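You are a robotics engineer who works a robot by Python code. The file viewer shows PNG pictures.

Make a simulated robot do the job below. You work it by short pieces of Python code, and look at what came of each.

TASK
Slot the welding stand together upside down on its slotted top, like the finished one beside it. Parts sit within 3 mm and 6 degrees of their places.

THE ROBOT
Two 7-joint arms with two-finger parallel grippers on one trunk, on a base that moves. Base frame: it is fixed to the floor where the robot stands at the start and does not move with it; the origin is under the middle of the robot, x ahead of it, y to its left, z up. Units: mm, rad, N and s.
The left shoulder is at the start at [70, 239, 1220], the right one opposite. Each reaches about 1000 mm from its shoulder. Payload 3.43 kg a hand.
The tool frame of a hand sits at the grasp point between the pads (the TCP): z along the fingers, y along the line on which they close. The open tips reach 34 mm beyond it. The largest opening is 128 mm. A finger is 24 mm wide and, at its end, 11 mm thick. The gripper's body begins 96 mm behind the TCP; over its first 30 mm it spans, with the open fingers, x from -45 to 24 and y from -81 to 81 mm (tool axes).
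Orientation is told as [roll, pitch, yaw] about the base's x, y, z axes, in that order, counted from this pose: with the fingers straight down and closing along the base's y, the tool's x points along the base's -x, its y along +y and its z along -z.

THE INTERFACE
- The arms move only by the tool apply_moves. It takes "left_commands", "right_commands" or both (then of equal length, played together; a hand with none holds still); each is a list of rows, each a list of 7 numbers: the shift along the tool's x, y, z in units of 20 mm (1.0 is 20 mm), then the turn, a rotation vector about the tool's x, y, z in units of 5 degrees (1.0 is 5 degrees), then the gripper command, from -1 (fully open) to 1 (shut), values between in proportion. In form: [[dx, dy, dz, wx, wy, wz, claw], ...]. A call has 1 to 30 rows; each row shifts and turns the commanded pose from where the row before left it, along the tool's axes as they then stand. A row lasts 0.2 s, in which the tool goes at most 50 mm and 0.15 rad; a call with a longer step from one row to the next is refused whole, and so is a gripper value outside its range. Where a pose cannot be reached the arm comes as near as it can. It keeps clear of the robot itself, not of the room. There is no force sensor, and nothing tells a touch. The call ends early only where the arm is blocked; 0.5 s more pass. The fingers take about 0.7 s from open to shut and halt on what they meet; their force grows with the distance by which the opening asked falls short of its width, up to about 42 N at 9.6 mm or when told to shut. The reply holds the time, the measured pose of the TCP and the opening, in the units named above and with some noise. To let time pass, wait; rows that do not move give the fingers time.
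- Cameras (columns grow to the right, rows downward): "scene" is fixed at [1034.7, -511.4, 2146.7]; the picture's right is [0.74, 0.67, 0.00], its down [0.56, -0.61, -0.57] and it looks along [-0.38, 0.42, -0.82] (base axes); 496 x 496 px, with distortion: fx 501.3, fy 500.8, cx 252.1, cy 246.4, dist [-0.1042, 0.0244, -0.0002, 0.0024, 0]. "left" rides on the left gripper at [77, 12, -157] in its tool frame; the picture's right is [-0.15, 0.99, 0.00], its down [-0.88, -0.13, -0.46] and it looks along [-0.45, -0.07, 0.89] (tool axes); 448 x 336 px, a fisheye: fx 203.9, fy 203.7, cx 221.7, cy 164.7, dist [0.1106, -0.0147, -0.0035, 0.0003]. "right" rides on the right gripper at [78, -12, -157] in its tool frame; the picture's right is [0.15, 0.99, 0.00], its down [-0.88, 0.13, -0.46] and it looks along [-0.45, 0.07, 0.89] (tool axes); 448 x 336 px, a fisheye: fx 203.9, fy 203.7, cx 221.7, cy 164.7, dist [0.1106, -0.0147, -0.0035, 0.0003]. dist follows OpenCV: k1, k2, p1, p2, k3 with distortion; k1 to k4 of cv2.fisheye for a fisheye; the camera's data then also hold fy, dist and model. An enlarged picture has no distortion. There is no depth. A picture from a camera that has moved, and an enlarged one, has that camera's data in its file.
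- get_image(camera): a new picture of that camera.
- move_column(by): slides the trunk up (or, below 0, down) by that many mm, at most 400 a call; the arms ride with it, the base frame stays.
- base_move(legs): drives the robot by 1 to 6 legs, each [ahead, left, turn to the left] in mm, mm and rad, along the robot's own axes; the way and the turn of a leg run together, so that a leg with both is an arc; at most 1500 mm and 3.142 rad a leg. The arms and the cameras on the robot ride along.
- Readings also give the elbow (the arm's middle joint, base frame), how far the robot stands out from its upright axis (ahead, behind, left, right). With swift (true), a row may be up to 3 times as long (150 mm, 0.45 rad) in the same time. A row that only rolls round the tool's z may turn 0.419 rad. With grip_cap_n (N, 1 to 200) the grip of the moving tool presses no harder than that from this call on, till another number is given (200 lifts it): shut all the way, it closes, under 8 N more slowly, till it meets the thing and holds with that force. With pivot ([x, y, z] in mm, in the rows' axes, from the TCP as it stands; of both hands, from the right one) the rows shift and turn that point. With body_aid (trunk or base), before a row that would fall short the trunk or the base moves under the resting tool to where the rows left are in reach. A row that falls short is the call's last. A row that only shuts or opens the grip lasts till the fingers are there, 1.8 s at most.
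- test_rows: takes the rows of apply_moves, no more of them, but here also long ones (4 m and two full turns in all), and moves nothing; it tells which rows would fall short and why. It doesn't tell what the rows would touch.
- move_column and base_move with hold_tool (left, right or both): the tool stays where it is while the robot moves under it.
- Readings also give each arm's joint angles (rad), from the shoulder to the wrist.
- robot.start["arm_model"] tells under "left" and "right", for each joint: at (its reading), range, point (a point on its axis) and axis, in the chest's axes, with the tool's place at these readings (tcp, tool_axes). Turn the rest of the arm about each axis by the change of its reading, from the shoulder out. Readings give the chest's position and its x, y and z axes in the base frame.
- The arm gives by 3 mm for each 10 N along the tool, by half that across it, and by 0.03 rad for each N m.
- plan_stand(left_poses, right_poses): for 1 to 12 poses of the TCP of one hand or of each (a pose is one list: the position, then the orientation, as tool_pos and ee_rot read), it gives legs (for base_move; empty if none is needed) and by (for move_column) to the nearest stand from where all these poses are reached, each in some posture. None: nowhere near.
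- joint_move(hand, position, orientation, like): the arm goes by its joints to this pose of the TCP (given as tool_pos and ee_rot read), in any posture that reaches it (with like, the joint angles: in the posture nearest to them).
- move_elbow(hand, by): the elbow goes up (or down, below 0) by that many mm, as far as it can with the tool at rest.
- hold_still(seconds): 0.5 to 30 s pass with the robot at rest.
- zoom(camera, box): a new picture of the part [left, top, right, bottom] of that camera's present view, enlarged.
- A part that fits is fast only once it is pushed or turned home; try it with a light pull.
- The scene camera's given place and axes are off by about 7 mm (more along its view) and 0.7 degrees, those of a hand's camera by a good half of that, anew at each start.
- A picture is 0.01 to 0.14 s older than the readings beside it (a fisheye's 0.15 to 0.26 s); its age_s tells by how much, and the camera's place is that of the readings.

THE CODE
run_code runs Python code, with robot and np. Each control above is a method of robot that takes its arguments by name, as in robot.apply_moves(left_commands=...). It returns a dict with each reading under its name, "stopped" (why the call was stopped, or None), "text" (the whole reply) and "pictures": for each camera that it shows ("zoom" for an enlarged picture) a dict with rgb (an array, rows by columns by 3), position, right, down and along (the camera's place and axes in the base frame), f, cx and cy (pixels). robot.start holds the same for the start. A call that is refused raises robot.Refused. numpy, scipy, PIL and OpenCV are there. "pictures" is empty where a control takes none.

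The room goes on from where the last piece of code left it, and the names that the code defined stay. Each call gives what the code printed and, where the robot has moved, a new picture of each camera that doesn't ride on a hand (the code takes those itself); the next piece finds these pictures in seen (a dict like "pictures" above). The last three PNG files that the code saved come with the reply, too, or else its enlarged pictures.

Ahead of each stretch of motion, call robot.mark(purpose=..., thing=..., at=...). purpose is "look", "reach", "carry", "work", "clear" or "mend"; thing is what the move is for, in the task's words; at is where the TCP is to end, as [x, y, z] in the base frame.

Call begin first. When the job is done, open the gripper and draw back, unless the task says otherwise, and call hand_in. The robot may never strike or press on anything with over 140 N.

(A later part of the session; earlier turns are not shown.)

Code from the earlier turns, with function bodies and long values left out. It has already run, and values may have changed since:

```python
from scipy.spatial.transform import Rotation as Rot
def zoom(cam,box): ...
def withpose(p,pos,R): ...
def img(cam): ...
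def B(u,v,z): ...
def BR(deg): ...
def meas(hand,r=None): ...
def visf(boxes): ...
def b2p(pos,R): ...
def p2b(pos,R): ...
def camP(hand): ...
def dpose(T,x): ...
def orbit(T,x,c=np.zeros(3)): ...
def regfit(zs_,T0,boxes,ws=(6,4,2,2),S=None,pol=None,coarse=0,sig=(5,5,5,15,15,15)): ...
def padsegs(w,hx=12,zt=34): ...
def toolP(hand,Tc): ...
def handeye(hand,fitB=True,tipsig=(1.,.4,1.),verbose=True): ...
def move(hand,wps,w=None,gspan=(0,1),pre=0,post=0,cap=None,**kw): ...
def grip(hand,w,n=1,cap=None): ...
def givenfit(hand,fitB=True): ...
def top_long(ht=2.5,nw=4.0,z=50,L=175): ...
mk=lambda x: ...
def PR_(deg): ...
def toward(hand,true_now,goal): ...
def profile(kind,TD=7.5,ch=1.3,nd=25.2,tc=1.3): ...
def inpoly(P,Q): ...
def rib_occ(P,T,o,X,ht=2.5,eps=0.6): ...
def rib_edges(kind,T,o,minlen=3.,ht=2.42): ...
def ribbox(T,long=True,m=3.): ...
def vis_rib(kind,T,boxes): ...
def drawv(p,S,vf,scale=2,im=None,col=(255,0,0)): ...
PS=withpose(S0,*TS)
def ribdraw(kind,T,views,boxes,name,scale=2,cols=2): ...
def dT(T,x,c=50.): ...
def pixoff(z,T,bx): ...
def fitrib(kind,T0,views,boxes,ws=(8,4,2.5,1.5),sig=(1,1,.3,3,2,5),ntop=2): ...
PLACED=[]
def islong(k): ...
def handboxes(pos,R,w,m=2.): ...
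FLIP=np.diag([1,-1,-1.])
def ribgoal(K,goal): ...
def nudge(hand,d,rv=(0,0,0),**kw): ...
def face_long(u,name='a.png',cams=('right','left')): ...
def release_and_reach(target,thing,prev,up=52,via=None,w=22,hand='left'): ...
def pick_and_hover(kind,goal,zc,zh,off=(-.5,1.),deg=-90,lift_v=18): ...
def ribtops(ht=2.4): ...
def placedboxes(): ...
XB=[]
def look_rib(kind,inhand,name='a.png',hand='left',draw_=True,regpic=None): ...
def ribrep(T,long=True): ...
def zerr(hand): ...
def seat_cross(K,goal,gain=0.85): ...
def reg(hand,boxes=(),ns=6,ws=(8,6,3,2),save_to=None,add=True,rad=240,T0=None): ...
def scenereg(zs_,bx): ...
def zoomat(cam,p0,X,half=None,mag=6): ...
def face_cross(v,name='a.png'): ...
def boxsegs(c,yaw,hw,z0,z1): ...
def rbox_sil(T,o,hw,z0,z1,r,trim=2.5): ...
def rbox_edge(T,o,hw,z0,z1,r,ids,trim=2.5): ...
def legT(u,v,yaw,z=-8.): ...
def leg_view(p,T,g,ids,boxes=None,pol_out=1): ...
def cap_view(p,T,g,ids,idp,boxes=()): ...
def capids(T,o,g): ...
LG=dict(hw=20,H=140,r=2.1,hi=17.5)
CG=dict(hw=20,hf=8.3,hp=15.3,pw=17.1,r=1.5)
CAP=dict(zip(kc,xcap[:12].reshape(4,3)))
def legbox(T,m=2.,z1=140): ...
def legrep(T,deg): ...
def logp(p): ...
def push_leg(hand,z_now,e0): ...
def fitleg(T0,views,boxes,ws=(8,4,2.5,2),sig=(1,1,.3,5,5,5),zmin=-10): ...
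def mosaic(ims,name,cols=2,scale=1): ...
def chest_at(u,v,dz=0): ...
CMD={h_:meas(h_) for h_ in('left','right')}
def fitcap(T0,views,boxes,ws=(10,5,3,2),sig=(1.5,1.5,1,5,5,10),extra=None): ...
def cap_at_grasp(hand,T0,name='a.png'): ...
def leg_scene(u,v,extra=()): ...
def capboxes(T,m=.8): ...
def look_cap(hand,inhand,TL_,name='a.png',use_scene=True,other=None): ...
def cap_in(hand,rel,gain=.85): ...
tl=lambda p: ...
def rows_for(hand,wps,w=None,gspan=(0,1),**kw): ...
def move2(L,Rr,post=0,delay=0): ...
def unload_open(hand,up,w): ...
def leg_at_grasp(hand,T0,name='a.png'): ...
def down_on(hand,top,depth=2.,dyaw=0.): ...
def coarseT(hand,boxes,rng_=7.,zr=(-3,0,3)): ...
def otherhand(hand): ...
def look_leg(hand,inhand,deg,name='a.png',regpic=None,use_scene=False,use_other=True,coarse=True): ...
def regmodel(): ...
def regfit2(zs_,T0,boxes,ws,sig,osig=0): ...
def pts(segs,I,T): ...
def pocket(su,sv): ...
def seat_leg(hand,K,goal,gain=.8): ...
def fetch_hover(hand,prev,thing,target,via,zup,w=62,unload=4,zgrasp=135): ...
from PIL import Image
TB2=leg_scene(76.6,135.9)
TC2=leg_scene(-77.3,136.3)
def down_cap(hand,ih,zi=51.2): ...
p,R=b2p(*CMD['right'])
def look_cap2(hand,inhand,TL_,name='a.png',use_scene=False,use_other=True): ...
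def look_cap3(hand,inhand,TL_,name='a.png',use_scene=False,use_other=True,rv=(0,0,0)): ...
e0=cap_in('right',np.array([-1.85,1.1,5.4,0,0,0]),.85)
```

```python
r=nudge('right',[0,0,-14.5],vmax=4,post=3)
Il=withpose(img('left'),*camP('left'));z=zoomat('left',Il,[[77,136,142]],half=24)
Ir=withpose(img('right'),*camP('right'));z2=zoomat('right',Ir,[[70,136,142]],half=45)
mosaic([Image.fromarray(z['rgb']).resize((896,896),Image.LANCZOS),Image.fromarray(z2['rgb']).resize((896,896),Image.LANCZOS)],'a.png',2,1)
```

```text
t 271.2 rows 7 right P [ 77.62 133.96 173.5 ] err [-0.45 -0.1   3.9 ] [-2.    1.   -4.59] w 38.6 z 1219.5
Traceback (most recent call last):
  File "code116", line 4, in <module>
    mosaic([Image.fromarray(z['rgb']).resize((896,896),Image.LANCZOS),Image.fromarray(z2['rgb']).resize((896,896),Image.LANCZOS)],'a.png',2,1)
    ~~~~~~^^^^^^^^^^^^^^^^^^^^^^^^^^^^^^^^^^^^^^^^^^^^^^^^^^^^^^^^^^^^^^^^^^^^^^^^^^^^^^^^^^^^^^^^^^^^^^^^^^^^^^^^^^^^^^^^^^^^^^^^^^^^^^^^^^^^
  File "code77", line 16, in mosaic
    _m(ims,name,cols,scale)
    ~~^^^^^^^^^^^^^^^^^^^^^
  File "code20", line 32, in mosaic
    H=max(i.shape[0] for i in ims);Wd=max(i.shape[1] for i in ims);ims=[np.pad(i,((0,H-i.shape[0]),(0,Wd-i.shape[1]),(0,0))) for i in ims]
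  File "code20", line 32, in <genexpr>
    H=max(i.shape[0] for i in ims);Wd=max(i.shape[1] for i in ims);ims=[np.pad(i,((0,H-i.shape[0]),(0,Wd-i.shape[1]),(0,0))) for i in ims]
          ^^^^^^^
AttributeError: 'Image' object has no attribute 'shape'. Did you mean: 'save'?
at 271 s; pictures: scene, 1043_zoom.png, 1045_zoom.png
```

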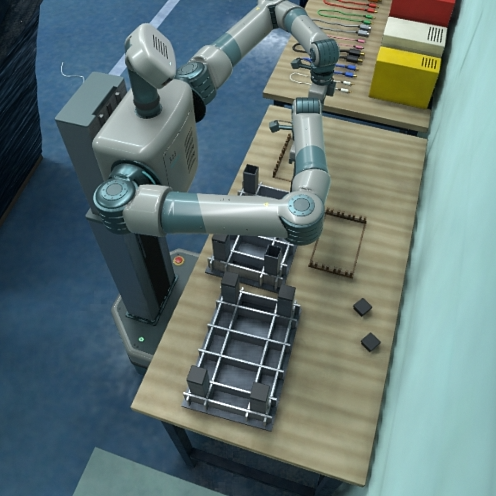

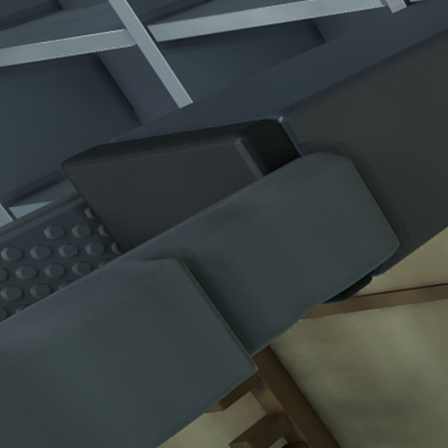

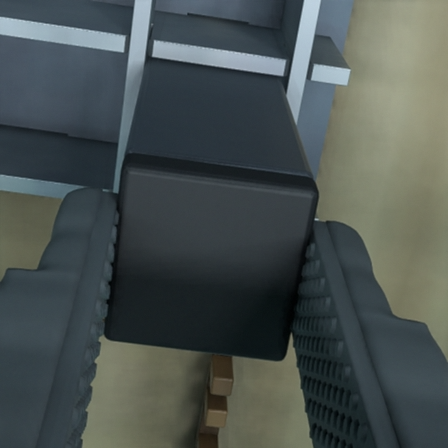

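```python
u,v,a=CAP['C3']
r=fetch_hover('right','second cap','third cap',(u-1.5,v-3.5,68,a),[(B(230,10,200),BR(-15))],200,w=58,unload=5,zgrasp=42)
XB[2:]=[b for b in XB[2:]]
print(r['right_joint angles'])
ih,T=cap_at_grasp('right',legT(u-2.5,v-2,a+180,-10))
print([np.round(b[0],1) for b in XB])
```

```text
open 57.7 [ 76.91 133.85 174.1 ]
t 275.9 rows 19 right P [ 352.26 -160.21   68.2 ] err [-1.58  0.25  0.2 ] [-5.81 -3.35  1.46] w 57.7 z 1220.5
[1.471, 0.419, -1.55, 1.375, -1.665, 1.534, -1.597]
cap in tool [-1.24  2.16 78.69] [-2.98 -5.8  -2.76] [110] [0.07] tips above flange bottom 29.39122711709561
[array([  -5. , -261.8,    0. ]), array([ 148.8, -254.2,    0. ]), array([ -77.5, -135.9,   -0. ]), array([ 76.6, 135.9,   0. ]), array([-77.3, 136.3,   0. ]), array([  77., -137.,    0.])]
at 276 s; pictures: scene, a.png
```

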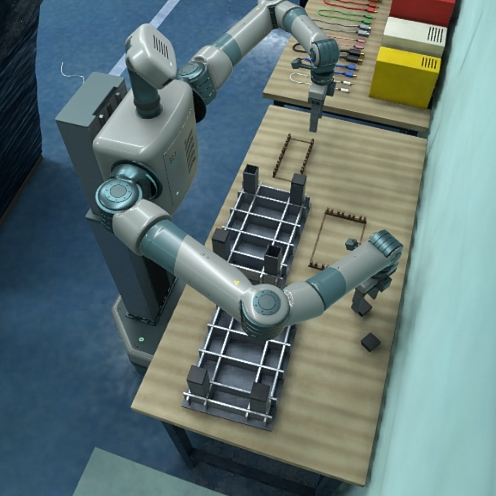

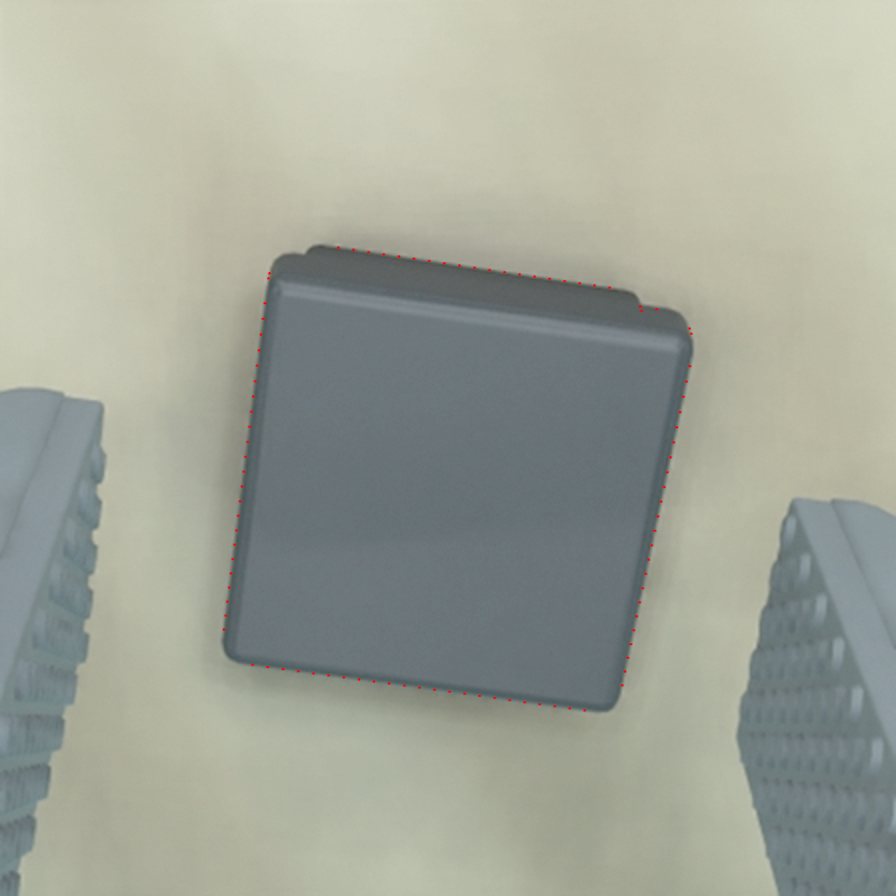

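```python
r=down_cap('right',ih*[.8,.7,1],51.4)
ih,T=cap_at_grasp('right',T,'b.png')
assert 0.3<ih[2]-49.3<3.5 and abs(ih[0])<3 and abs(ih[1])<2.5
r=grip('right',0)
robot.mark(purpose='carry',thing='third cap',at=B(-77,136.5,176).tolist())
p,R=b2p(*CMD['right'])
r=move('right',[p2b(p+[0,0,40],R)+(16,),(B(230,-70,214),BR(-22)),(B(-76,135.8,214),BR(0)),(B(-76,135.8,194.5),BR(0),10)],blend=[20,60,10],post=4)
IH=np.array([ih[0],0,ih[2]])
KC=look_cap3('right',IH,TC2)
```

```text
t 277.4 rows 7 right P [ 354.62 -158.65   41.5 ] err [-0.97  1.26  0.79] [-6.92 -5.02  1.46] w 57.7 z 1220.6
cap in tool [ 0.06 -0.38 51.88] [-2.91 -7.77 -3.07] [110] [0.07] tips above flange bottom 2.578047979411849
t 278.2 grip 38.8 P [ 354.26 -159.69   41.7 ] err [-1.33  0.22  0.99] [-6.93 -1.41  0.46] None
t 283.1 rows 24 right P [-77.33 137.1  194.4 ] err [-1.33  1.3  -0.1 ] [-4.  -2.   0.4] w 38.8 z 1222.7
coarse (np.float64(35702.621525764465), np.float64(0.0), np.float64(0.0), 0)
reg right n [89, 217, 205, 67, 386, 270] mad [0.12 0.15 0.11 0.12 0.16 0.15] sd [0.02 0.01 0.02 0.18 0.21 0.08] 
  tool [-78.01 137.4  195.6 ] d [-0.68  0.31  1.2 ] [0.68 2.22 2.71] 
  off []
in hand (clean edges) [ 0.56 -0.1  51.87] [-0.05 -0.26 -2.87] [69] [0.3]
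coarse (np.float64(39024.11685228348), np.float64(2.0), np.float64(0.0), 0)
reg left n [335, 719, 148, 351] mad [0.19 0.24 0.21 0.23] sd [0.02 0.05 0.04 0.15 0.21 0.11] 
  tool [ 70.39 370.3  201.52] d [0.6  1.78 1.02] [-1.24  0.13  1.98] 
  off []
  hand leg top [-77.   136.26 140.  ] [111] [0.14] cap-leg [-1.58  0.87  3.74 -4.04  0.17  1.53] [69] [0.3] cap [-78.58 137.13 143.74]
 other leg top [-77.45 135.   140.  ] [126] [0.11] cap-leg [-1.95  1.17  3.76 -3.06  1.14  3.67] [43] [0.11] cap [-79.4  136.17 143.76]
at 283 s; pictures: scene, b.png, a.png
```

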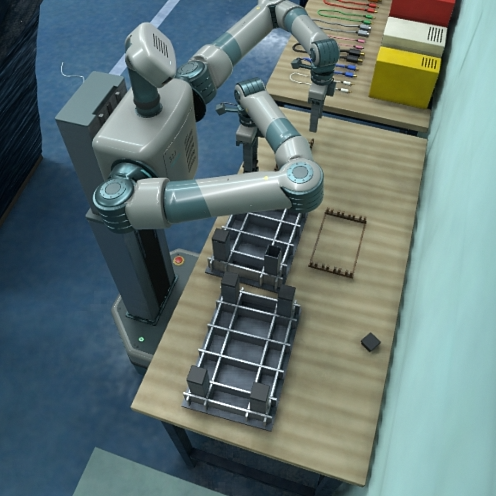

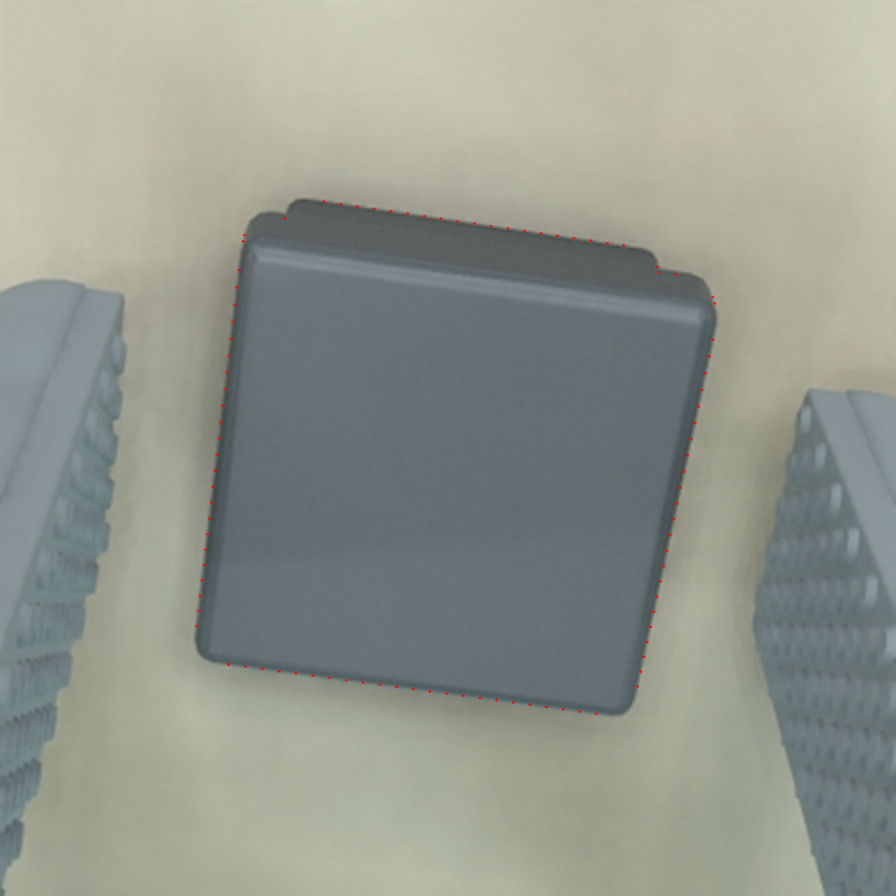

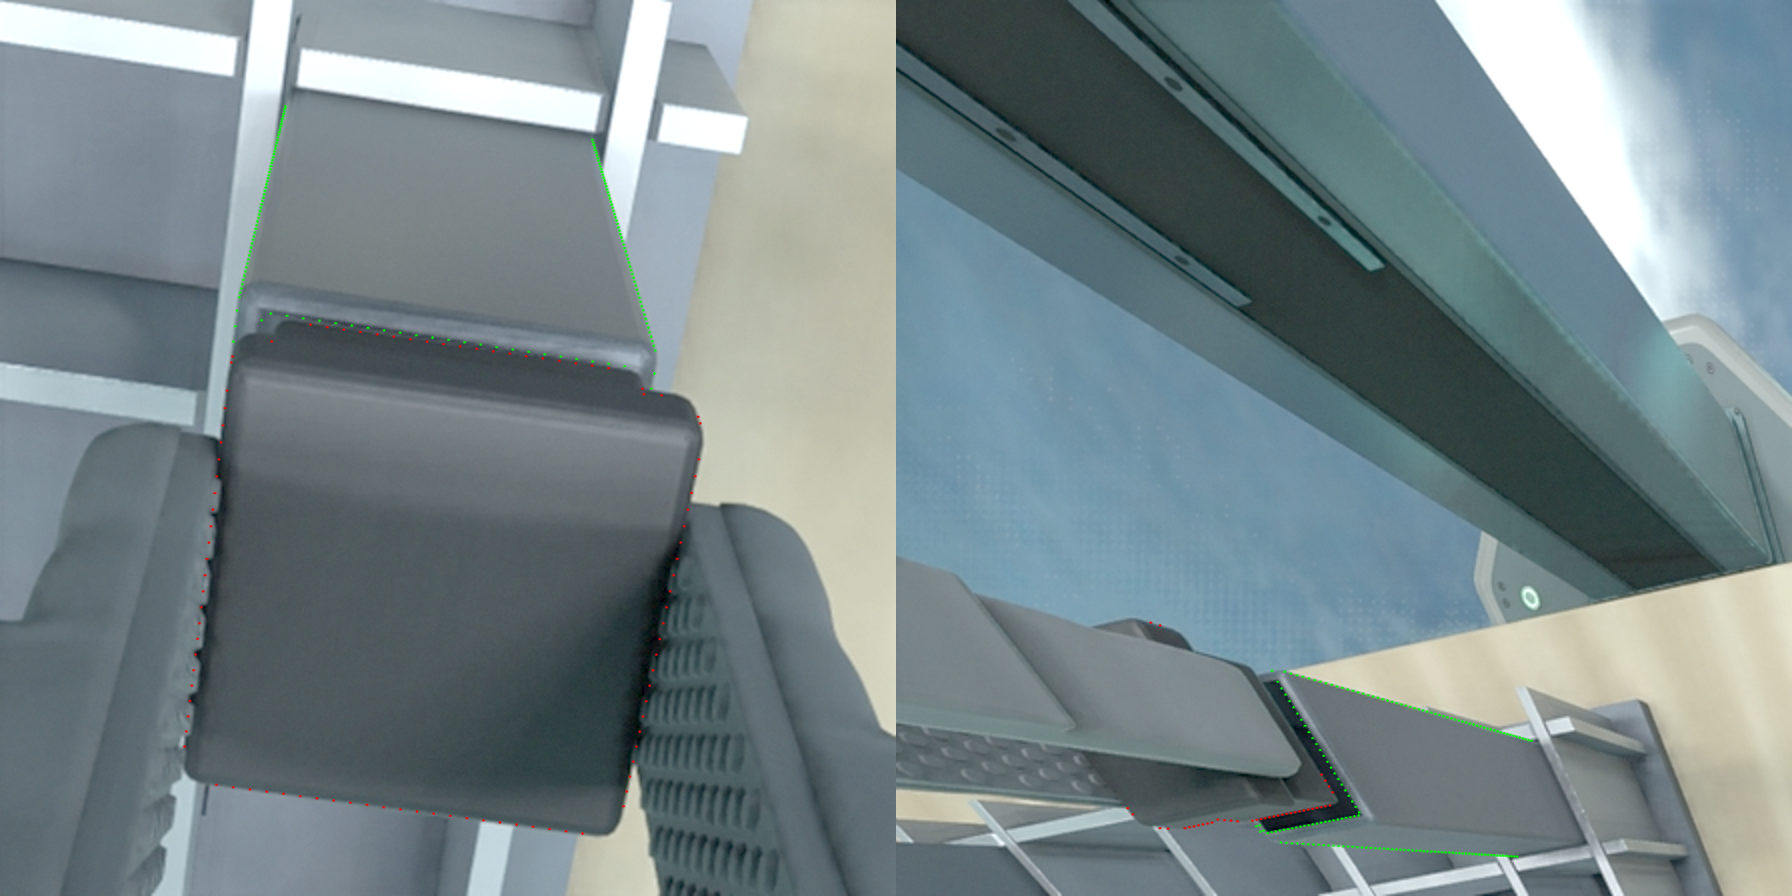

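```python
e0=cap_in('right',np.array([-1.7,1.0,3.75,0,0,0]),.85)
lag=zerr('right')-e0
if lag<2:
    r=nudge('right',[0,0,-14.5],vmax=4,post=3)
Il=withpose(img('left'),*camP('left'));z=zoomat('left',Il,[[-77,136,142]],half=24)
Ir=withpose(img('right'),*camP('right'));z2=zoomat('right',Ir,[[-84,136,142]],half=45)
import cv2
mosaic([cv2.resize(q['rgb'],(896,896),interpolation=cv2.INTER_CUBIC) for q in (z,z2)],'a.png',2,1)
```

```text
t 284.6 rows 7 right P [-75.23 135.92 185.8 ] err [-0.67  0.97  0.05] [-4.  -2.   0.4] w 38.8 z 1222.7
z lag 0.14999999999986358
t 286.1 rows 7 right P [-75.59 136.09 175.4 ] err [-1.04  1.14  4.15] [-4.  -4.   0.4] w 38.8 z 1222.3
at 286 s; pictures: scene, a.png
```

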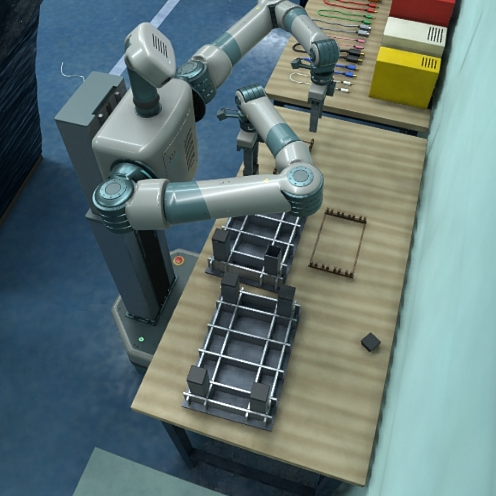

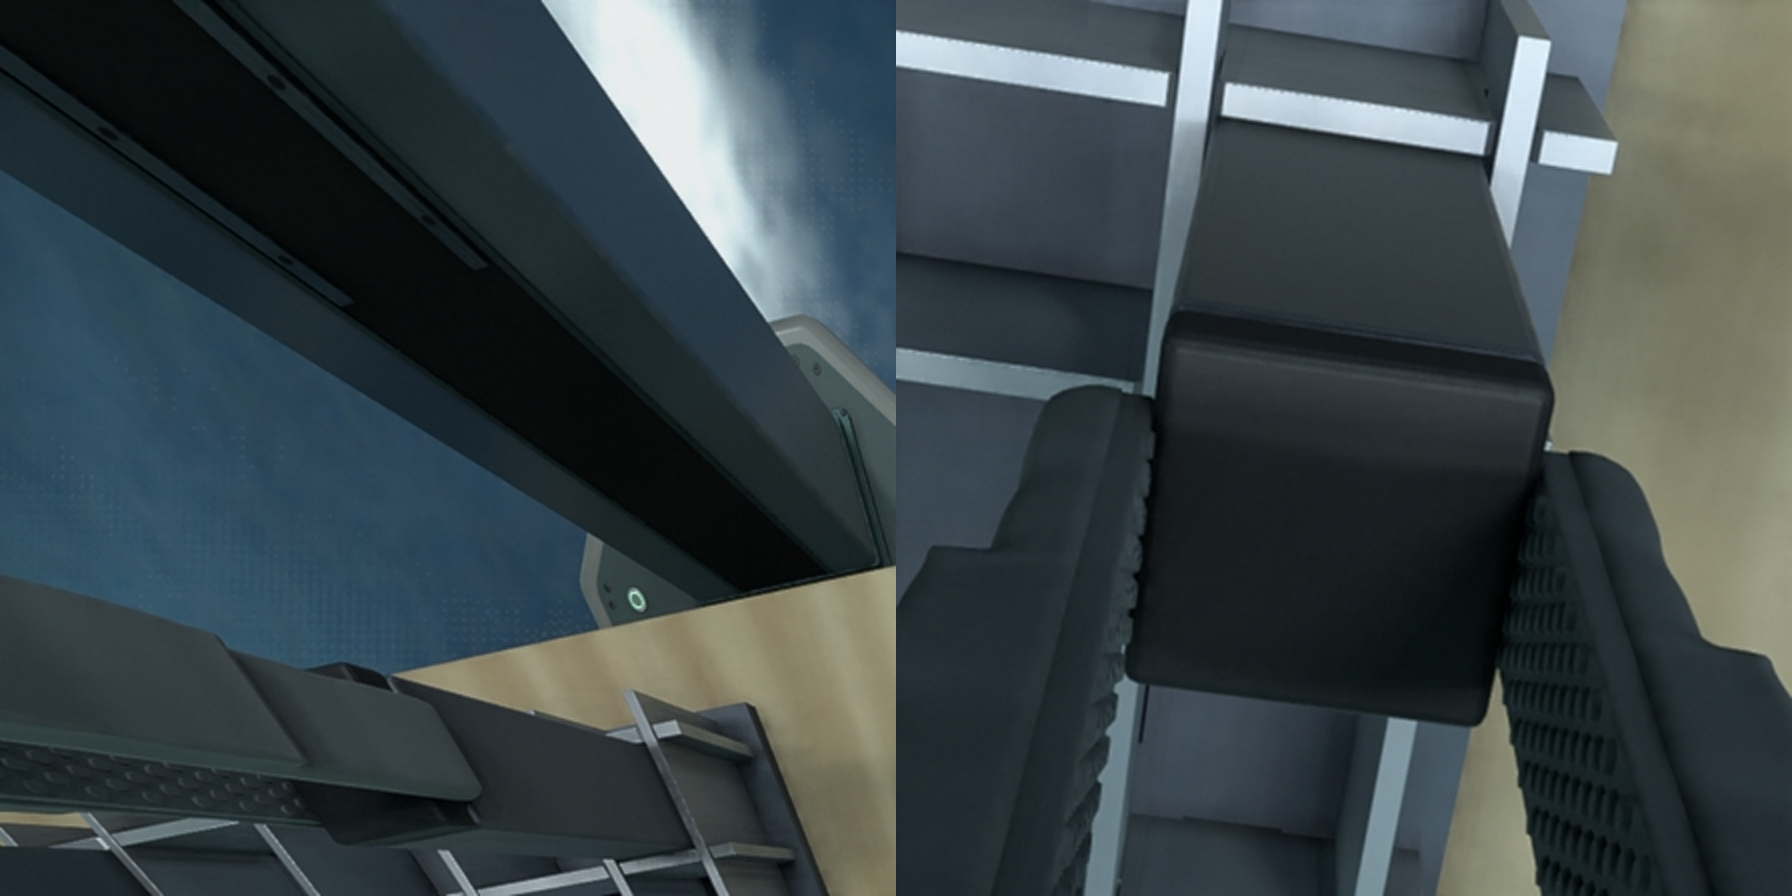

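```python
TD2=leg_scene(77.0,-137.0)
u,v,a=CAP['C4']
r=fetch_hover('right','third cap','fourth cap',(u-1,v-2.5,68,a),[(B(250,-135,203),BR(-22))],203,w=58,unload=5,zgrasp=42)
print(r['right_joint angles'])
ih,T=cap_at_grasp('right',legT(u-2.5,v-2,a+180,-10))
```

```text
scene reg [-0.12  0.19 -0.21 -0.73 -0.15 -0.31] [616, 733] [0.2  0.17]
leg [  77.45 -137.02   -0.     -0.35   -0.22   -2.47] [242] [0.33]
open 57.5 [-75.98 135.71 175.2 ]
t 291.8 rows 24 right P [ 396.59 -260.2    69.2 ] err [-0.13  0.06  1.2 ] [-3.6  -0.07  4.77] w 57.5 z 1225.3
[1.464, 0.506, -1.534, 1.203, -1.658, 1.52, -1.874]
cap in tool [-0.31 -0.03 78.97] [-2.81 -1.96 -5.  ] [109] [0.06] tips above flange bottom 29.674654490696994
at 292 s; pictures: scene, a.png
```

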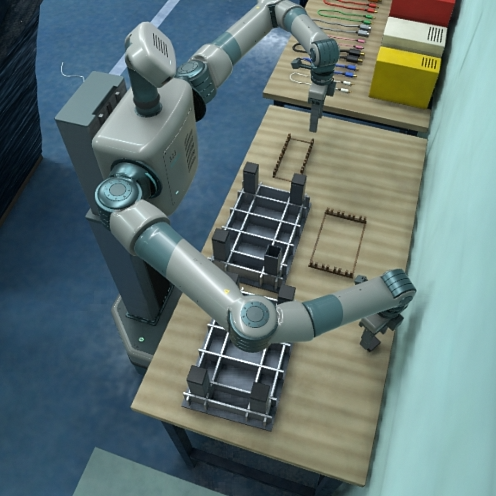

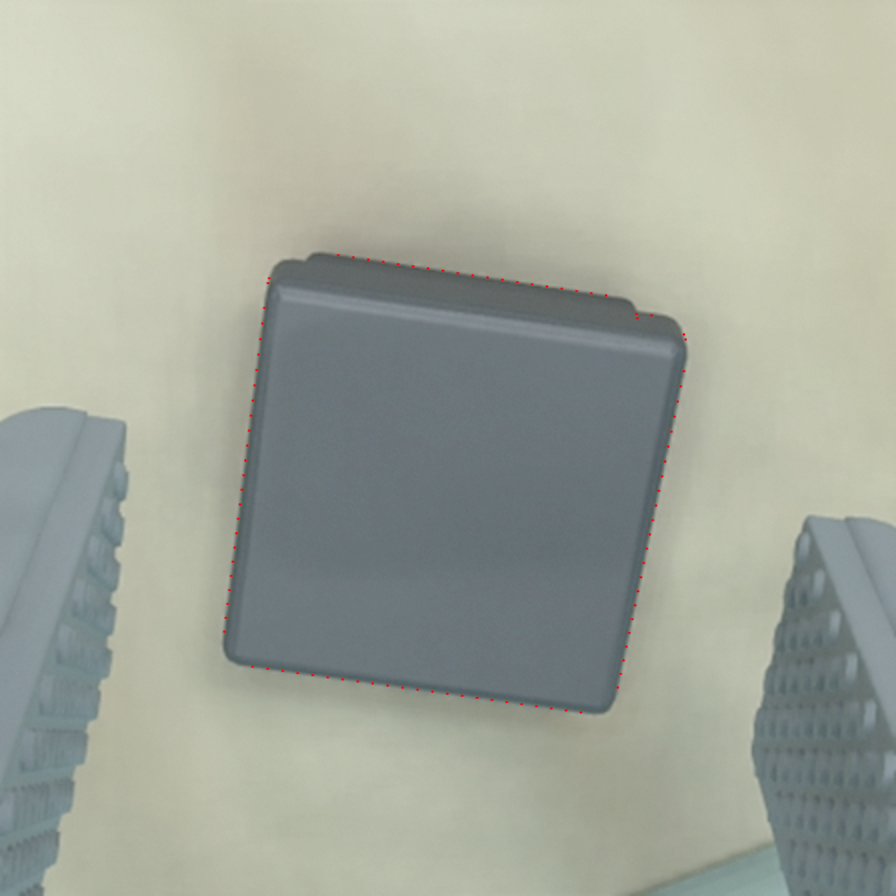

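```python
r=down_cap('right',ih*[.8,.7,1],51.2)
ih,T=cap_at_grasp('right',T,'b.png')
assert 0.3<ih[2]-49.3<3.5 and abs(ih[0])<3 and abs(ih[1])<2.5
r=grip('right',0)
robot.mark(purpose='carry',thing='fourth cap',at=B(77.3,-137,176).tolist())
p,R=b2p(*CMD['right'])
r=move('right',[p2b(p+[0,0,40],R)+(16,),(B(270,-195,214),BR(-20)),(B(77,-139.8,214),BR(0)),(B(77,-139.8,194),BR(0),10)],blend=[20,60,10],post=4)
IH=np.array([ih[0],0,ih[2]])
KC=look_cap3('right',IH,TD2,use_other=False)
```

```text
t 293.5 rows 8 right P [ 396.77 -259.07   42.6 ] err [-0.15  1.44  2.38] [-3.6  -0.07  4.77] w 57.5 z 1225.3
cap in tool [-0.19 -0.14 52.6 ] [-2.6  -2.16 -5.09] [110] [0.05] tips above flange bottom 3.296578003358519
t 294.3 grip 38.8 P [ 396.73 -259.16   42.5 ] err [-0.19  1.35  2.28] [-4.45  0.47  4.77] None
t 298.4 rows 20 right P [  75.69 -137.48  194.7 ] err [-1.31  2.32  0.7 ] [ 1.    1.   -0.59] w 38.8 z 1222.9
coarse (np.float64(33724.1887588501), np.float64(1.0), np.float64(-1.0), 3)
reg right n [375, 302, 167, 158, 333, 277] mad [0.14 0.14 0.22 0.15 0.25 0.11] sd [0.01 0.01 0.01 0.18 0.19 0.06] 
  tool [  77.44 -137.74  196.52] d [ 1.75 -0.27  1.81] [-1.84  4.13  2.7 ] 
  off []
in hand (clean edges) [-0.55 -0.19 52.62] [ 0.26 -0.22  0.97] [73] [0.22]
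  hand leg top [  77.26 -137.18  140.  ] [124] [0.07] cap-leg [ 0.46 -0.8   3.89 -0.73  5.18 15.2 ] [73] [0.22] cap [  77.72 -137.98  143.89]
at 298 s; pictures: scene, b.png, a.png
```

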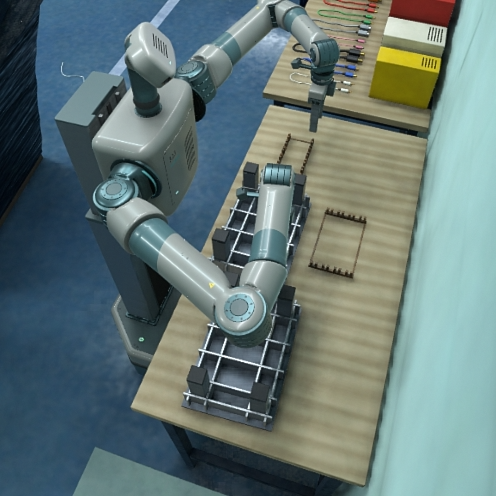

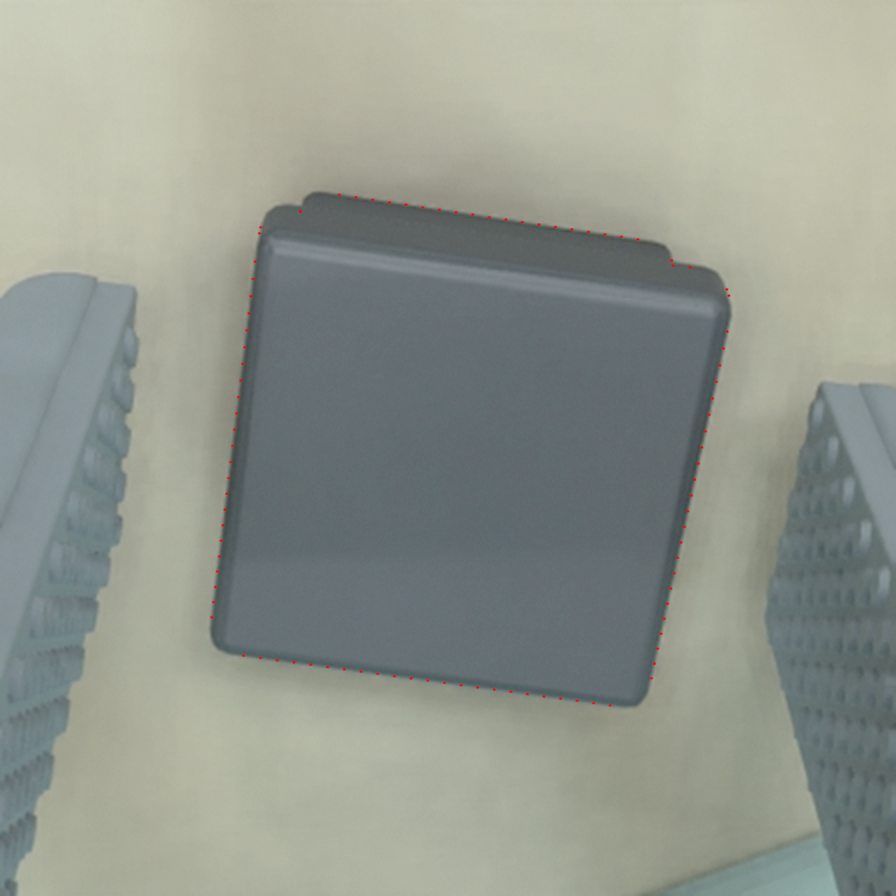

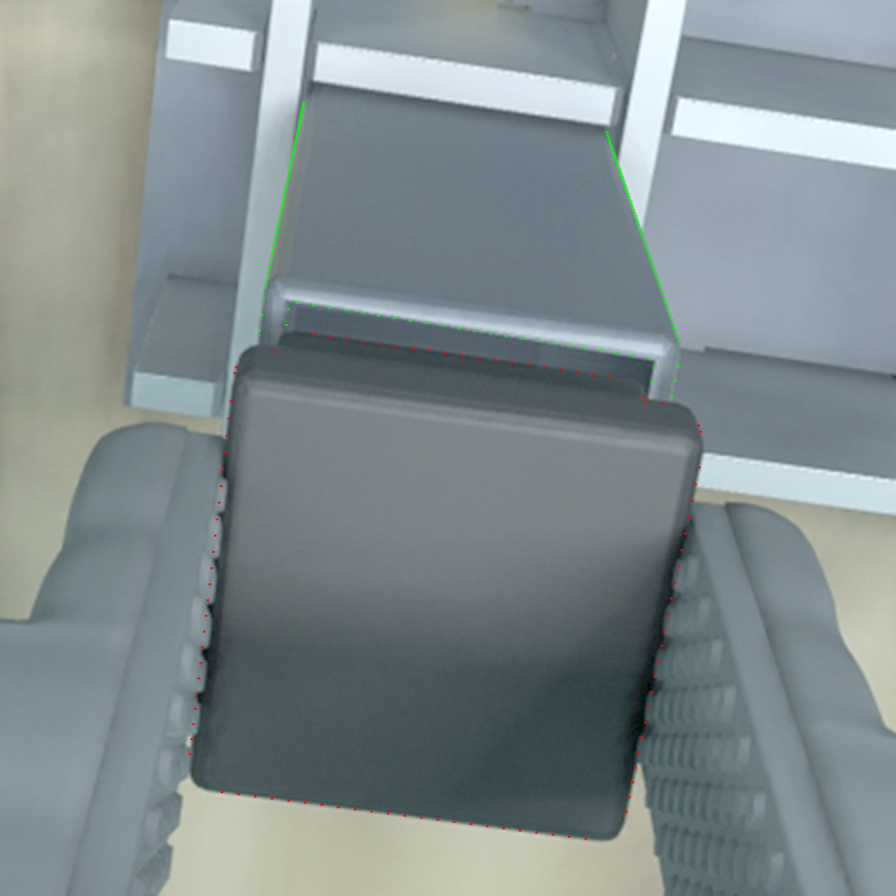

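```python
e0=cap_in('right',np.array([0.4,-0.75,3.9,0,0,12]),.85)
lag=zerr('right')-e0
if lag<2:
    r=nudge('right',[0,0,-14.5],vmax=4,post=3)
Ir=withpose(img('right'),*camP('right'));z2=zoomat('right',Ir,[[70,-137,142]],half=45)
mosaic([cv2.resize(q['rgb'],(896,896),interpolation=cv2.INTER_CUBIC) for q in (z2,)],'a.png',1,1)
```

```text
t 300.4 rows 7 right P [  75.3  -139.06  185.  ] err [-1.36  0.11 -0.1 ] [-2.    0.02  2.01] w 38.8 z 1222.9
z lag -0.7999999999999545
t 301.8 rows 7 right P [  76.91 -136.72  176.4 ] err [0.25 2.45 5.8 ] [-2.02 -1.98  1.01] w 38.8 z 1224.5
at 302 s; pictures: scene, a.png
```

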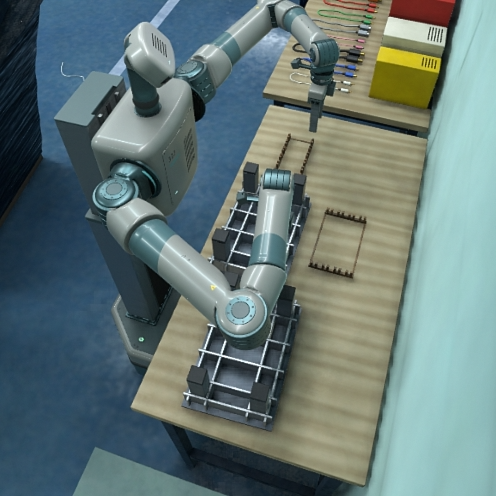

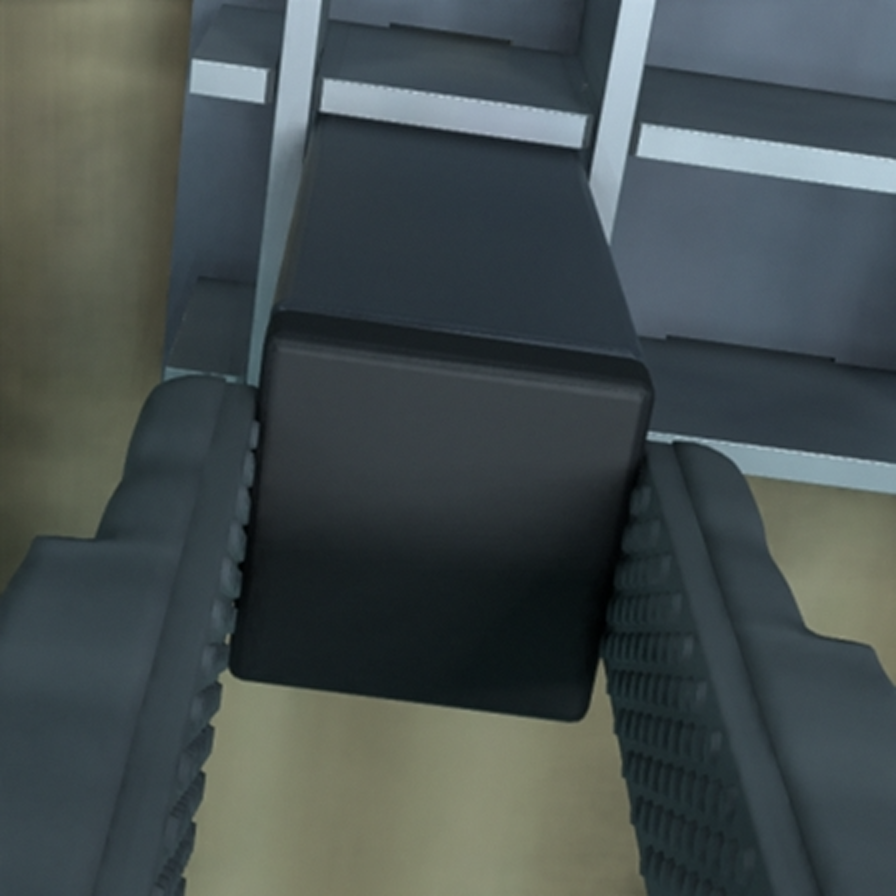

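```python
robot.mark(purpose='clear',thing='fourth cap',at=B(300,-320,260).tolist())
unload_open('right',5.5,70)
p,R=b2p(*CMD['right'])
r=move('right',[p2b(np.r_[p[:2],240],R)+(22,),(B(300,-320,260),BR(-10))],blend=[30],post=3)
I=img('scene')
za=zoom('scene',[185,150,335,300]);zb=zoom('scene',[160,270,330,440])
mosaic([cv2.resize(q['rgb'],(992,992),interpolation=cv2.INTER_CUBIC) for q in (za,zb)],'a.png',2,1)
```

```text
open 69.8 [  76.72 -136.41  176.7 ]
t 305.8 rows 15 right P [ 299.18 -318.89  262.6 ] err [-0.82  1.11  2.6 ] [-4.64 -3.24 -1.07] w 69.8 z 1226.4
at 306 s; pictures: scene, a.png
```

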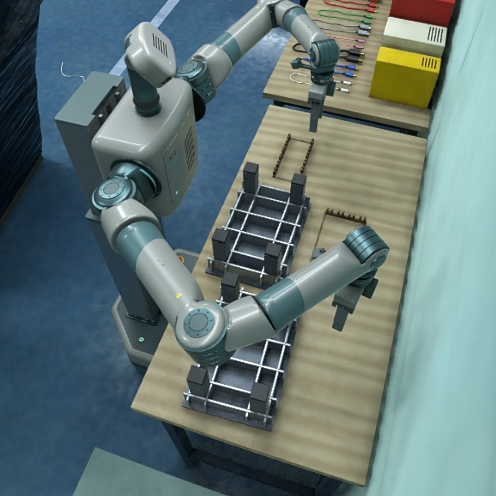

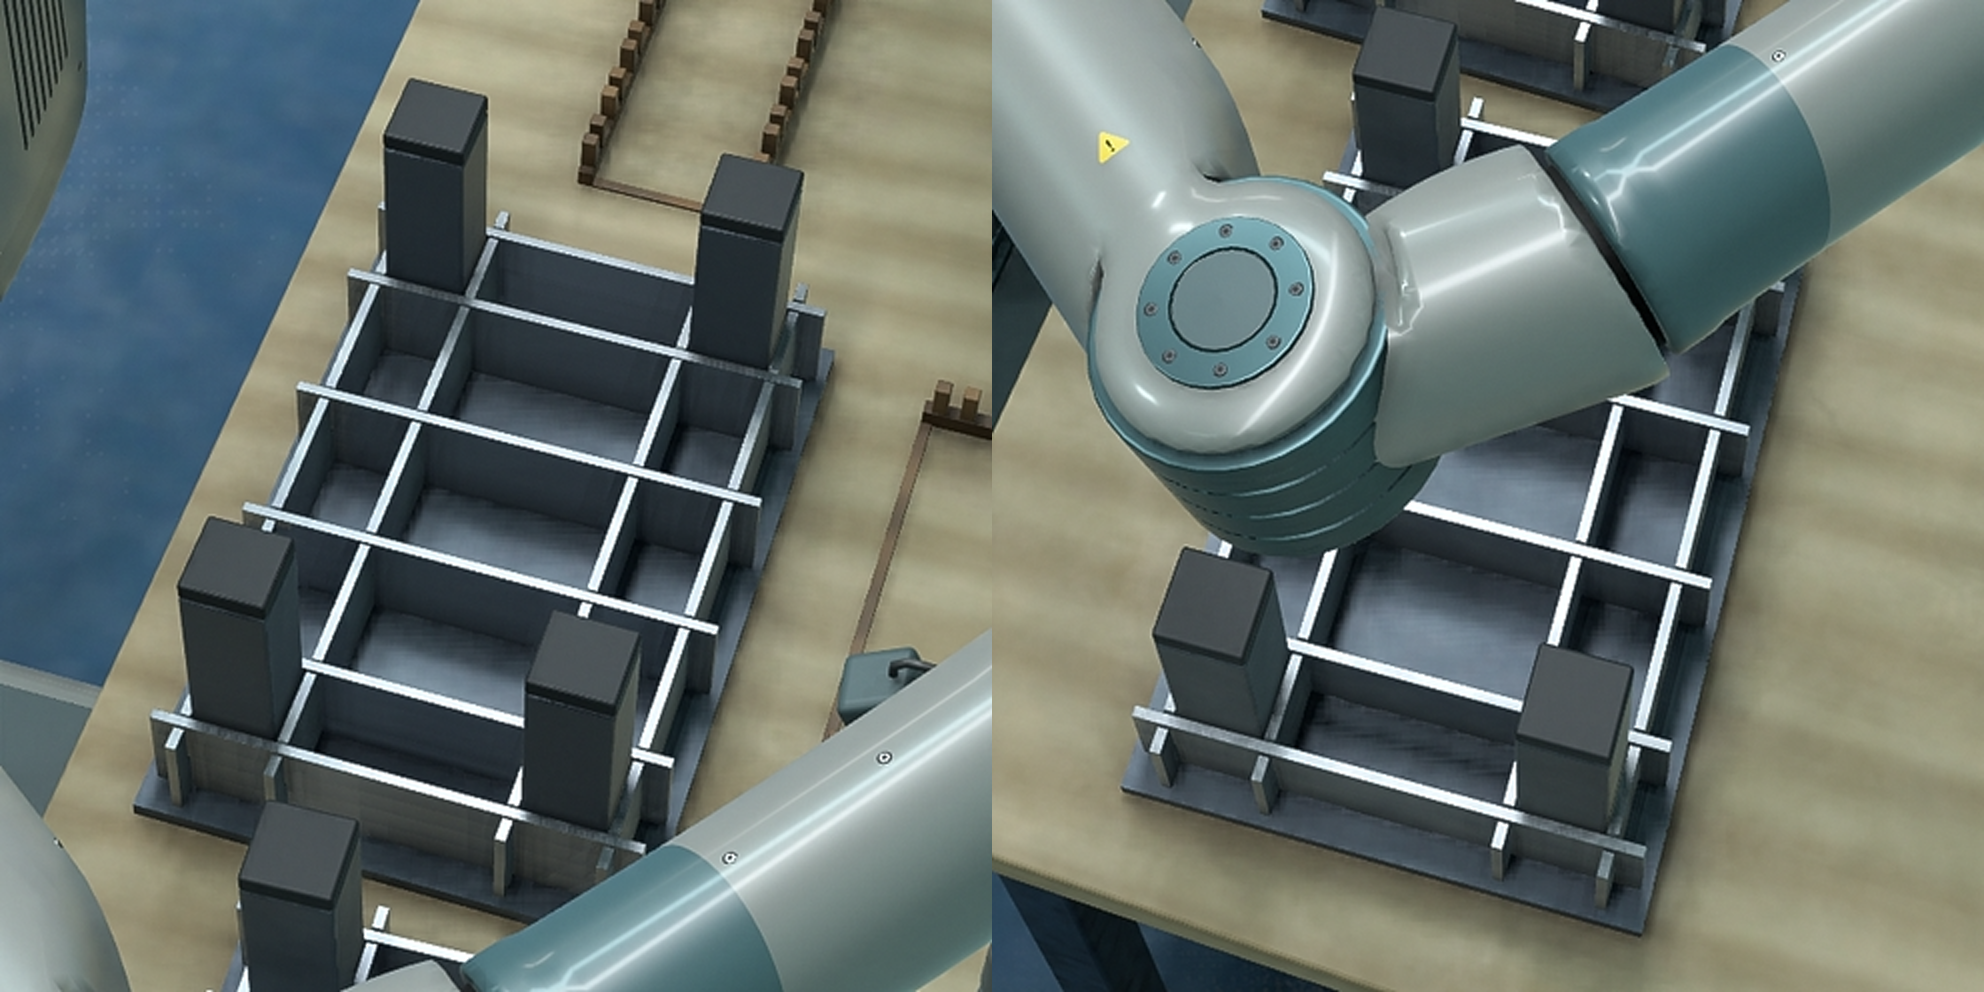

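```python
ims=[]
lb=[legbox(legT(su*77,sv*136.7,0,0),2,150) for su in(-1,1) for sv in (-1,1)]
for su,sv in ((-1,1),(1,1),(-1,-1),(1,-1)):
    g=pocket(su,sv)
    z=zoomat('scene',PS,[[g[0],g[1],100]]);zc=zoomat('scene',PS,[[0,0,25]])
    Ts=scenereg([z,zc],lb);z=withpose(z,*Ts)
    T0=legT(g[0],g[1],180,124.7)
    Tl,info,IDs=fitleg(legT(g[0],g[1],180,0),[z],placedboxes()+XB[:2]+capboxes(T0,2),sig=(1,1,.02,.5,.5,10))
    print((su,sv),'pocket',g,'leg',legrep(Tl,0),info['n'],np.round(info['mad'],2))
    top=(Tl[0]+Tl[1]@[0,0,124.7],Tl[1])
    v=cap_view(logp(z),top,CG,*capids(top,z['position'],CG),[(Tl[0],Tl[1],[-19.5,-19.5,0],[19.5,19.5,139.5])])
    im=drawv(v[0],v[1],v[3],2)
    ims.append(drawv(v[0],ribtops(),visf(lb),2,im=im,col=(0,255,0)))
mosaic(ims,'a.png',2,.9)
Ir=img('right');Il=img('left')
mosaic([cv2.resize(q['rgb'],(896,672),interpolation=cv2.INTER_CUBIC) for q in (Il,Ir)],'b.png',2,1)
print([(k,np.round(T[0],1)) for k,T in PLACED])
```

```text
scene reg [ 0.11 -0.42  0.69  0.08  0.1  -0.22] [448, 1065] [0.12 0.11]
(-1, 1) pocket [-76.7  136.62] leg [-76.99 136.57   0.     0.03  -0.09   1.85] [110] [0.05]
scene reg [ 0.09 -0.34  0.52 -0.02  0.13 -0.38] [422, 1065] [0.16 0.1 ]
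(1, 1) pocket [ 77.11 136.62] leg [ 77.01 136.79   0.     0.01  -0.04  12.  ] [105] [0.05]
scene reg [ 0.08 -0.22  0.39 -0.25  0.07 -0.29] [521, 1065] [0.09 0.1 ]
(-1, -1) pocket [ -76.7 -136.7] leg [ -77.13 -136.67    0.     -0.13    0.32    5.81] [106] [0.06]
scene reg [-0.05  0.05  0.05 -0.41 -0.2  -0.49] [616, 1067] [0.21 0.16]
(1, -1) pocket [  77.11 -136.7 ] leg [  77.33 -136.65    0.     -0.06    0.28   -0.27] [105] [0.2]
[('inner', array([-53.4,  -0.3,   0. ])), ('outer', array([-100. ,   -0.2,    0. ])), ('inner', array([54. , -0.2,  0. ])), ('outer', array([100.2,  -0.2,   0. ])), ('c2', array([   0.3, -113.5,    0. ])), ('c1', array([  0.2, -38.3,   0. ])), ('c3', array([   0.5, -159.9,    0. ])), ('c2', array([  0.2, 113.2,   0. ])), ('c3', array([  0.3, 160. ,   0. ])), ('c1', array([ 0. , 38.1,  0. ]))]
at 306 s; pictures: a.png, b.png
```

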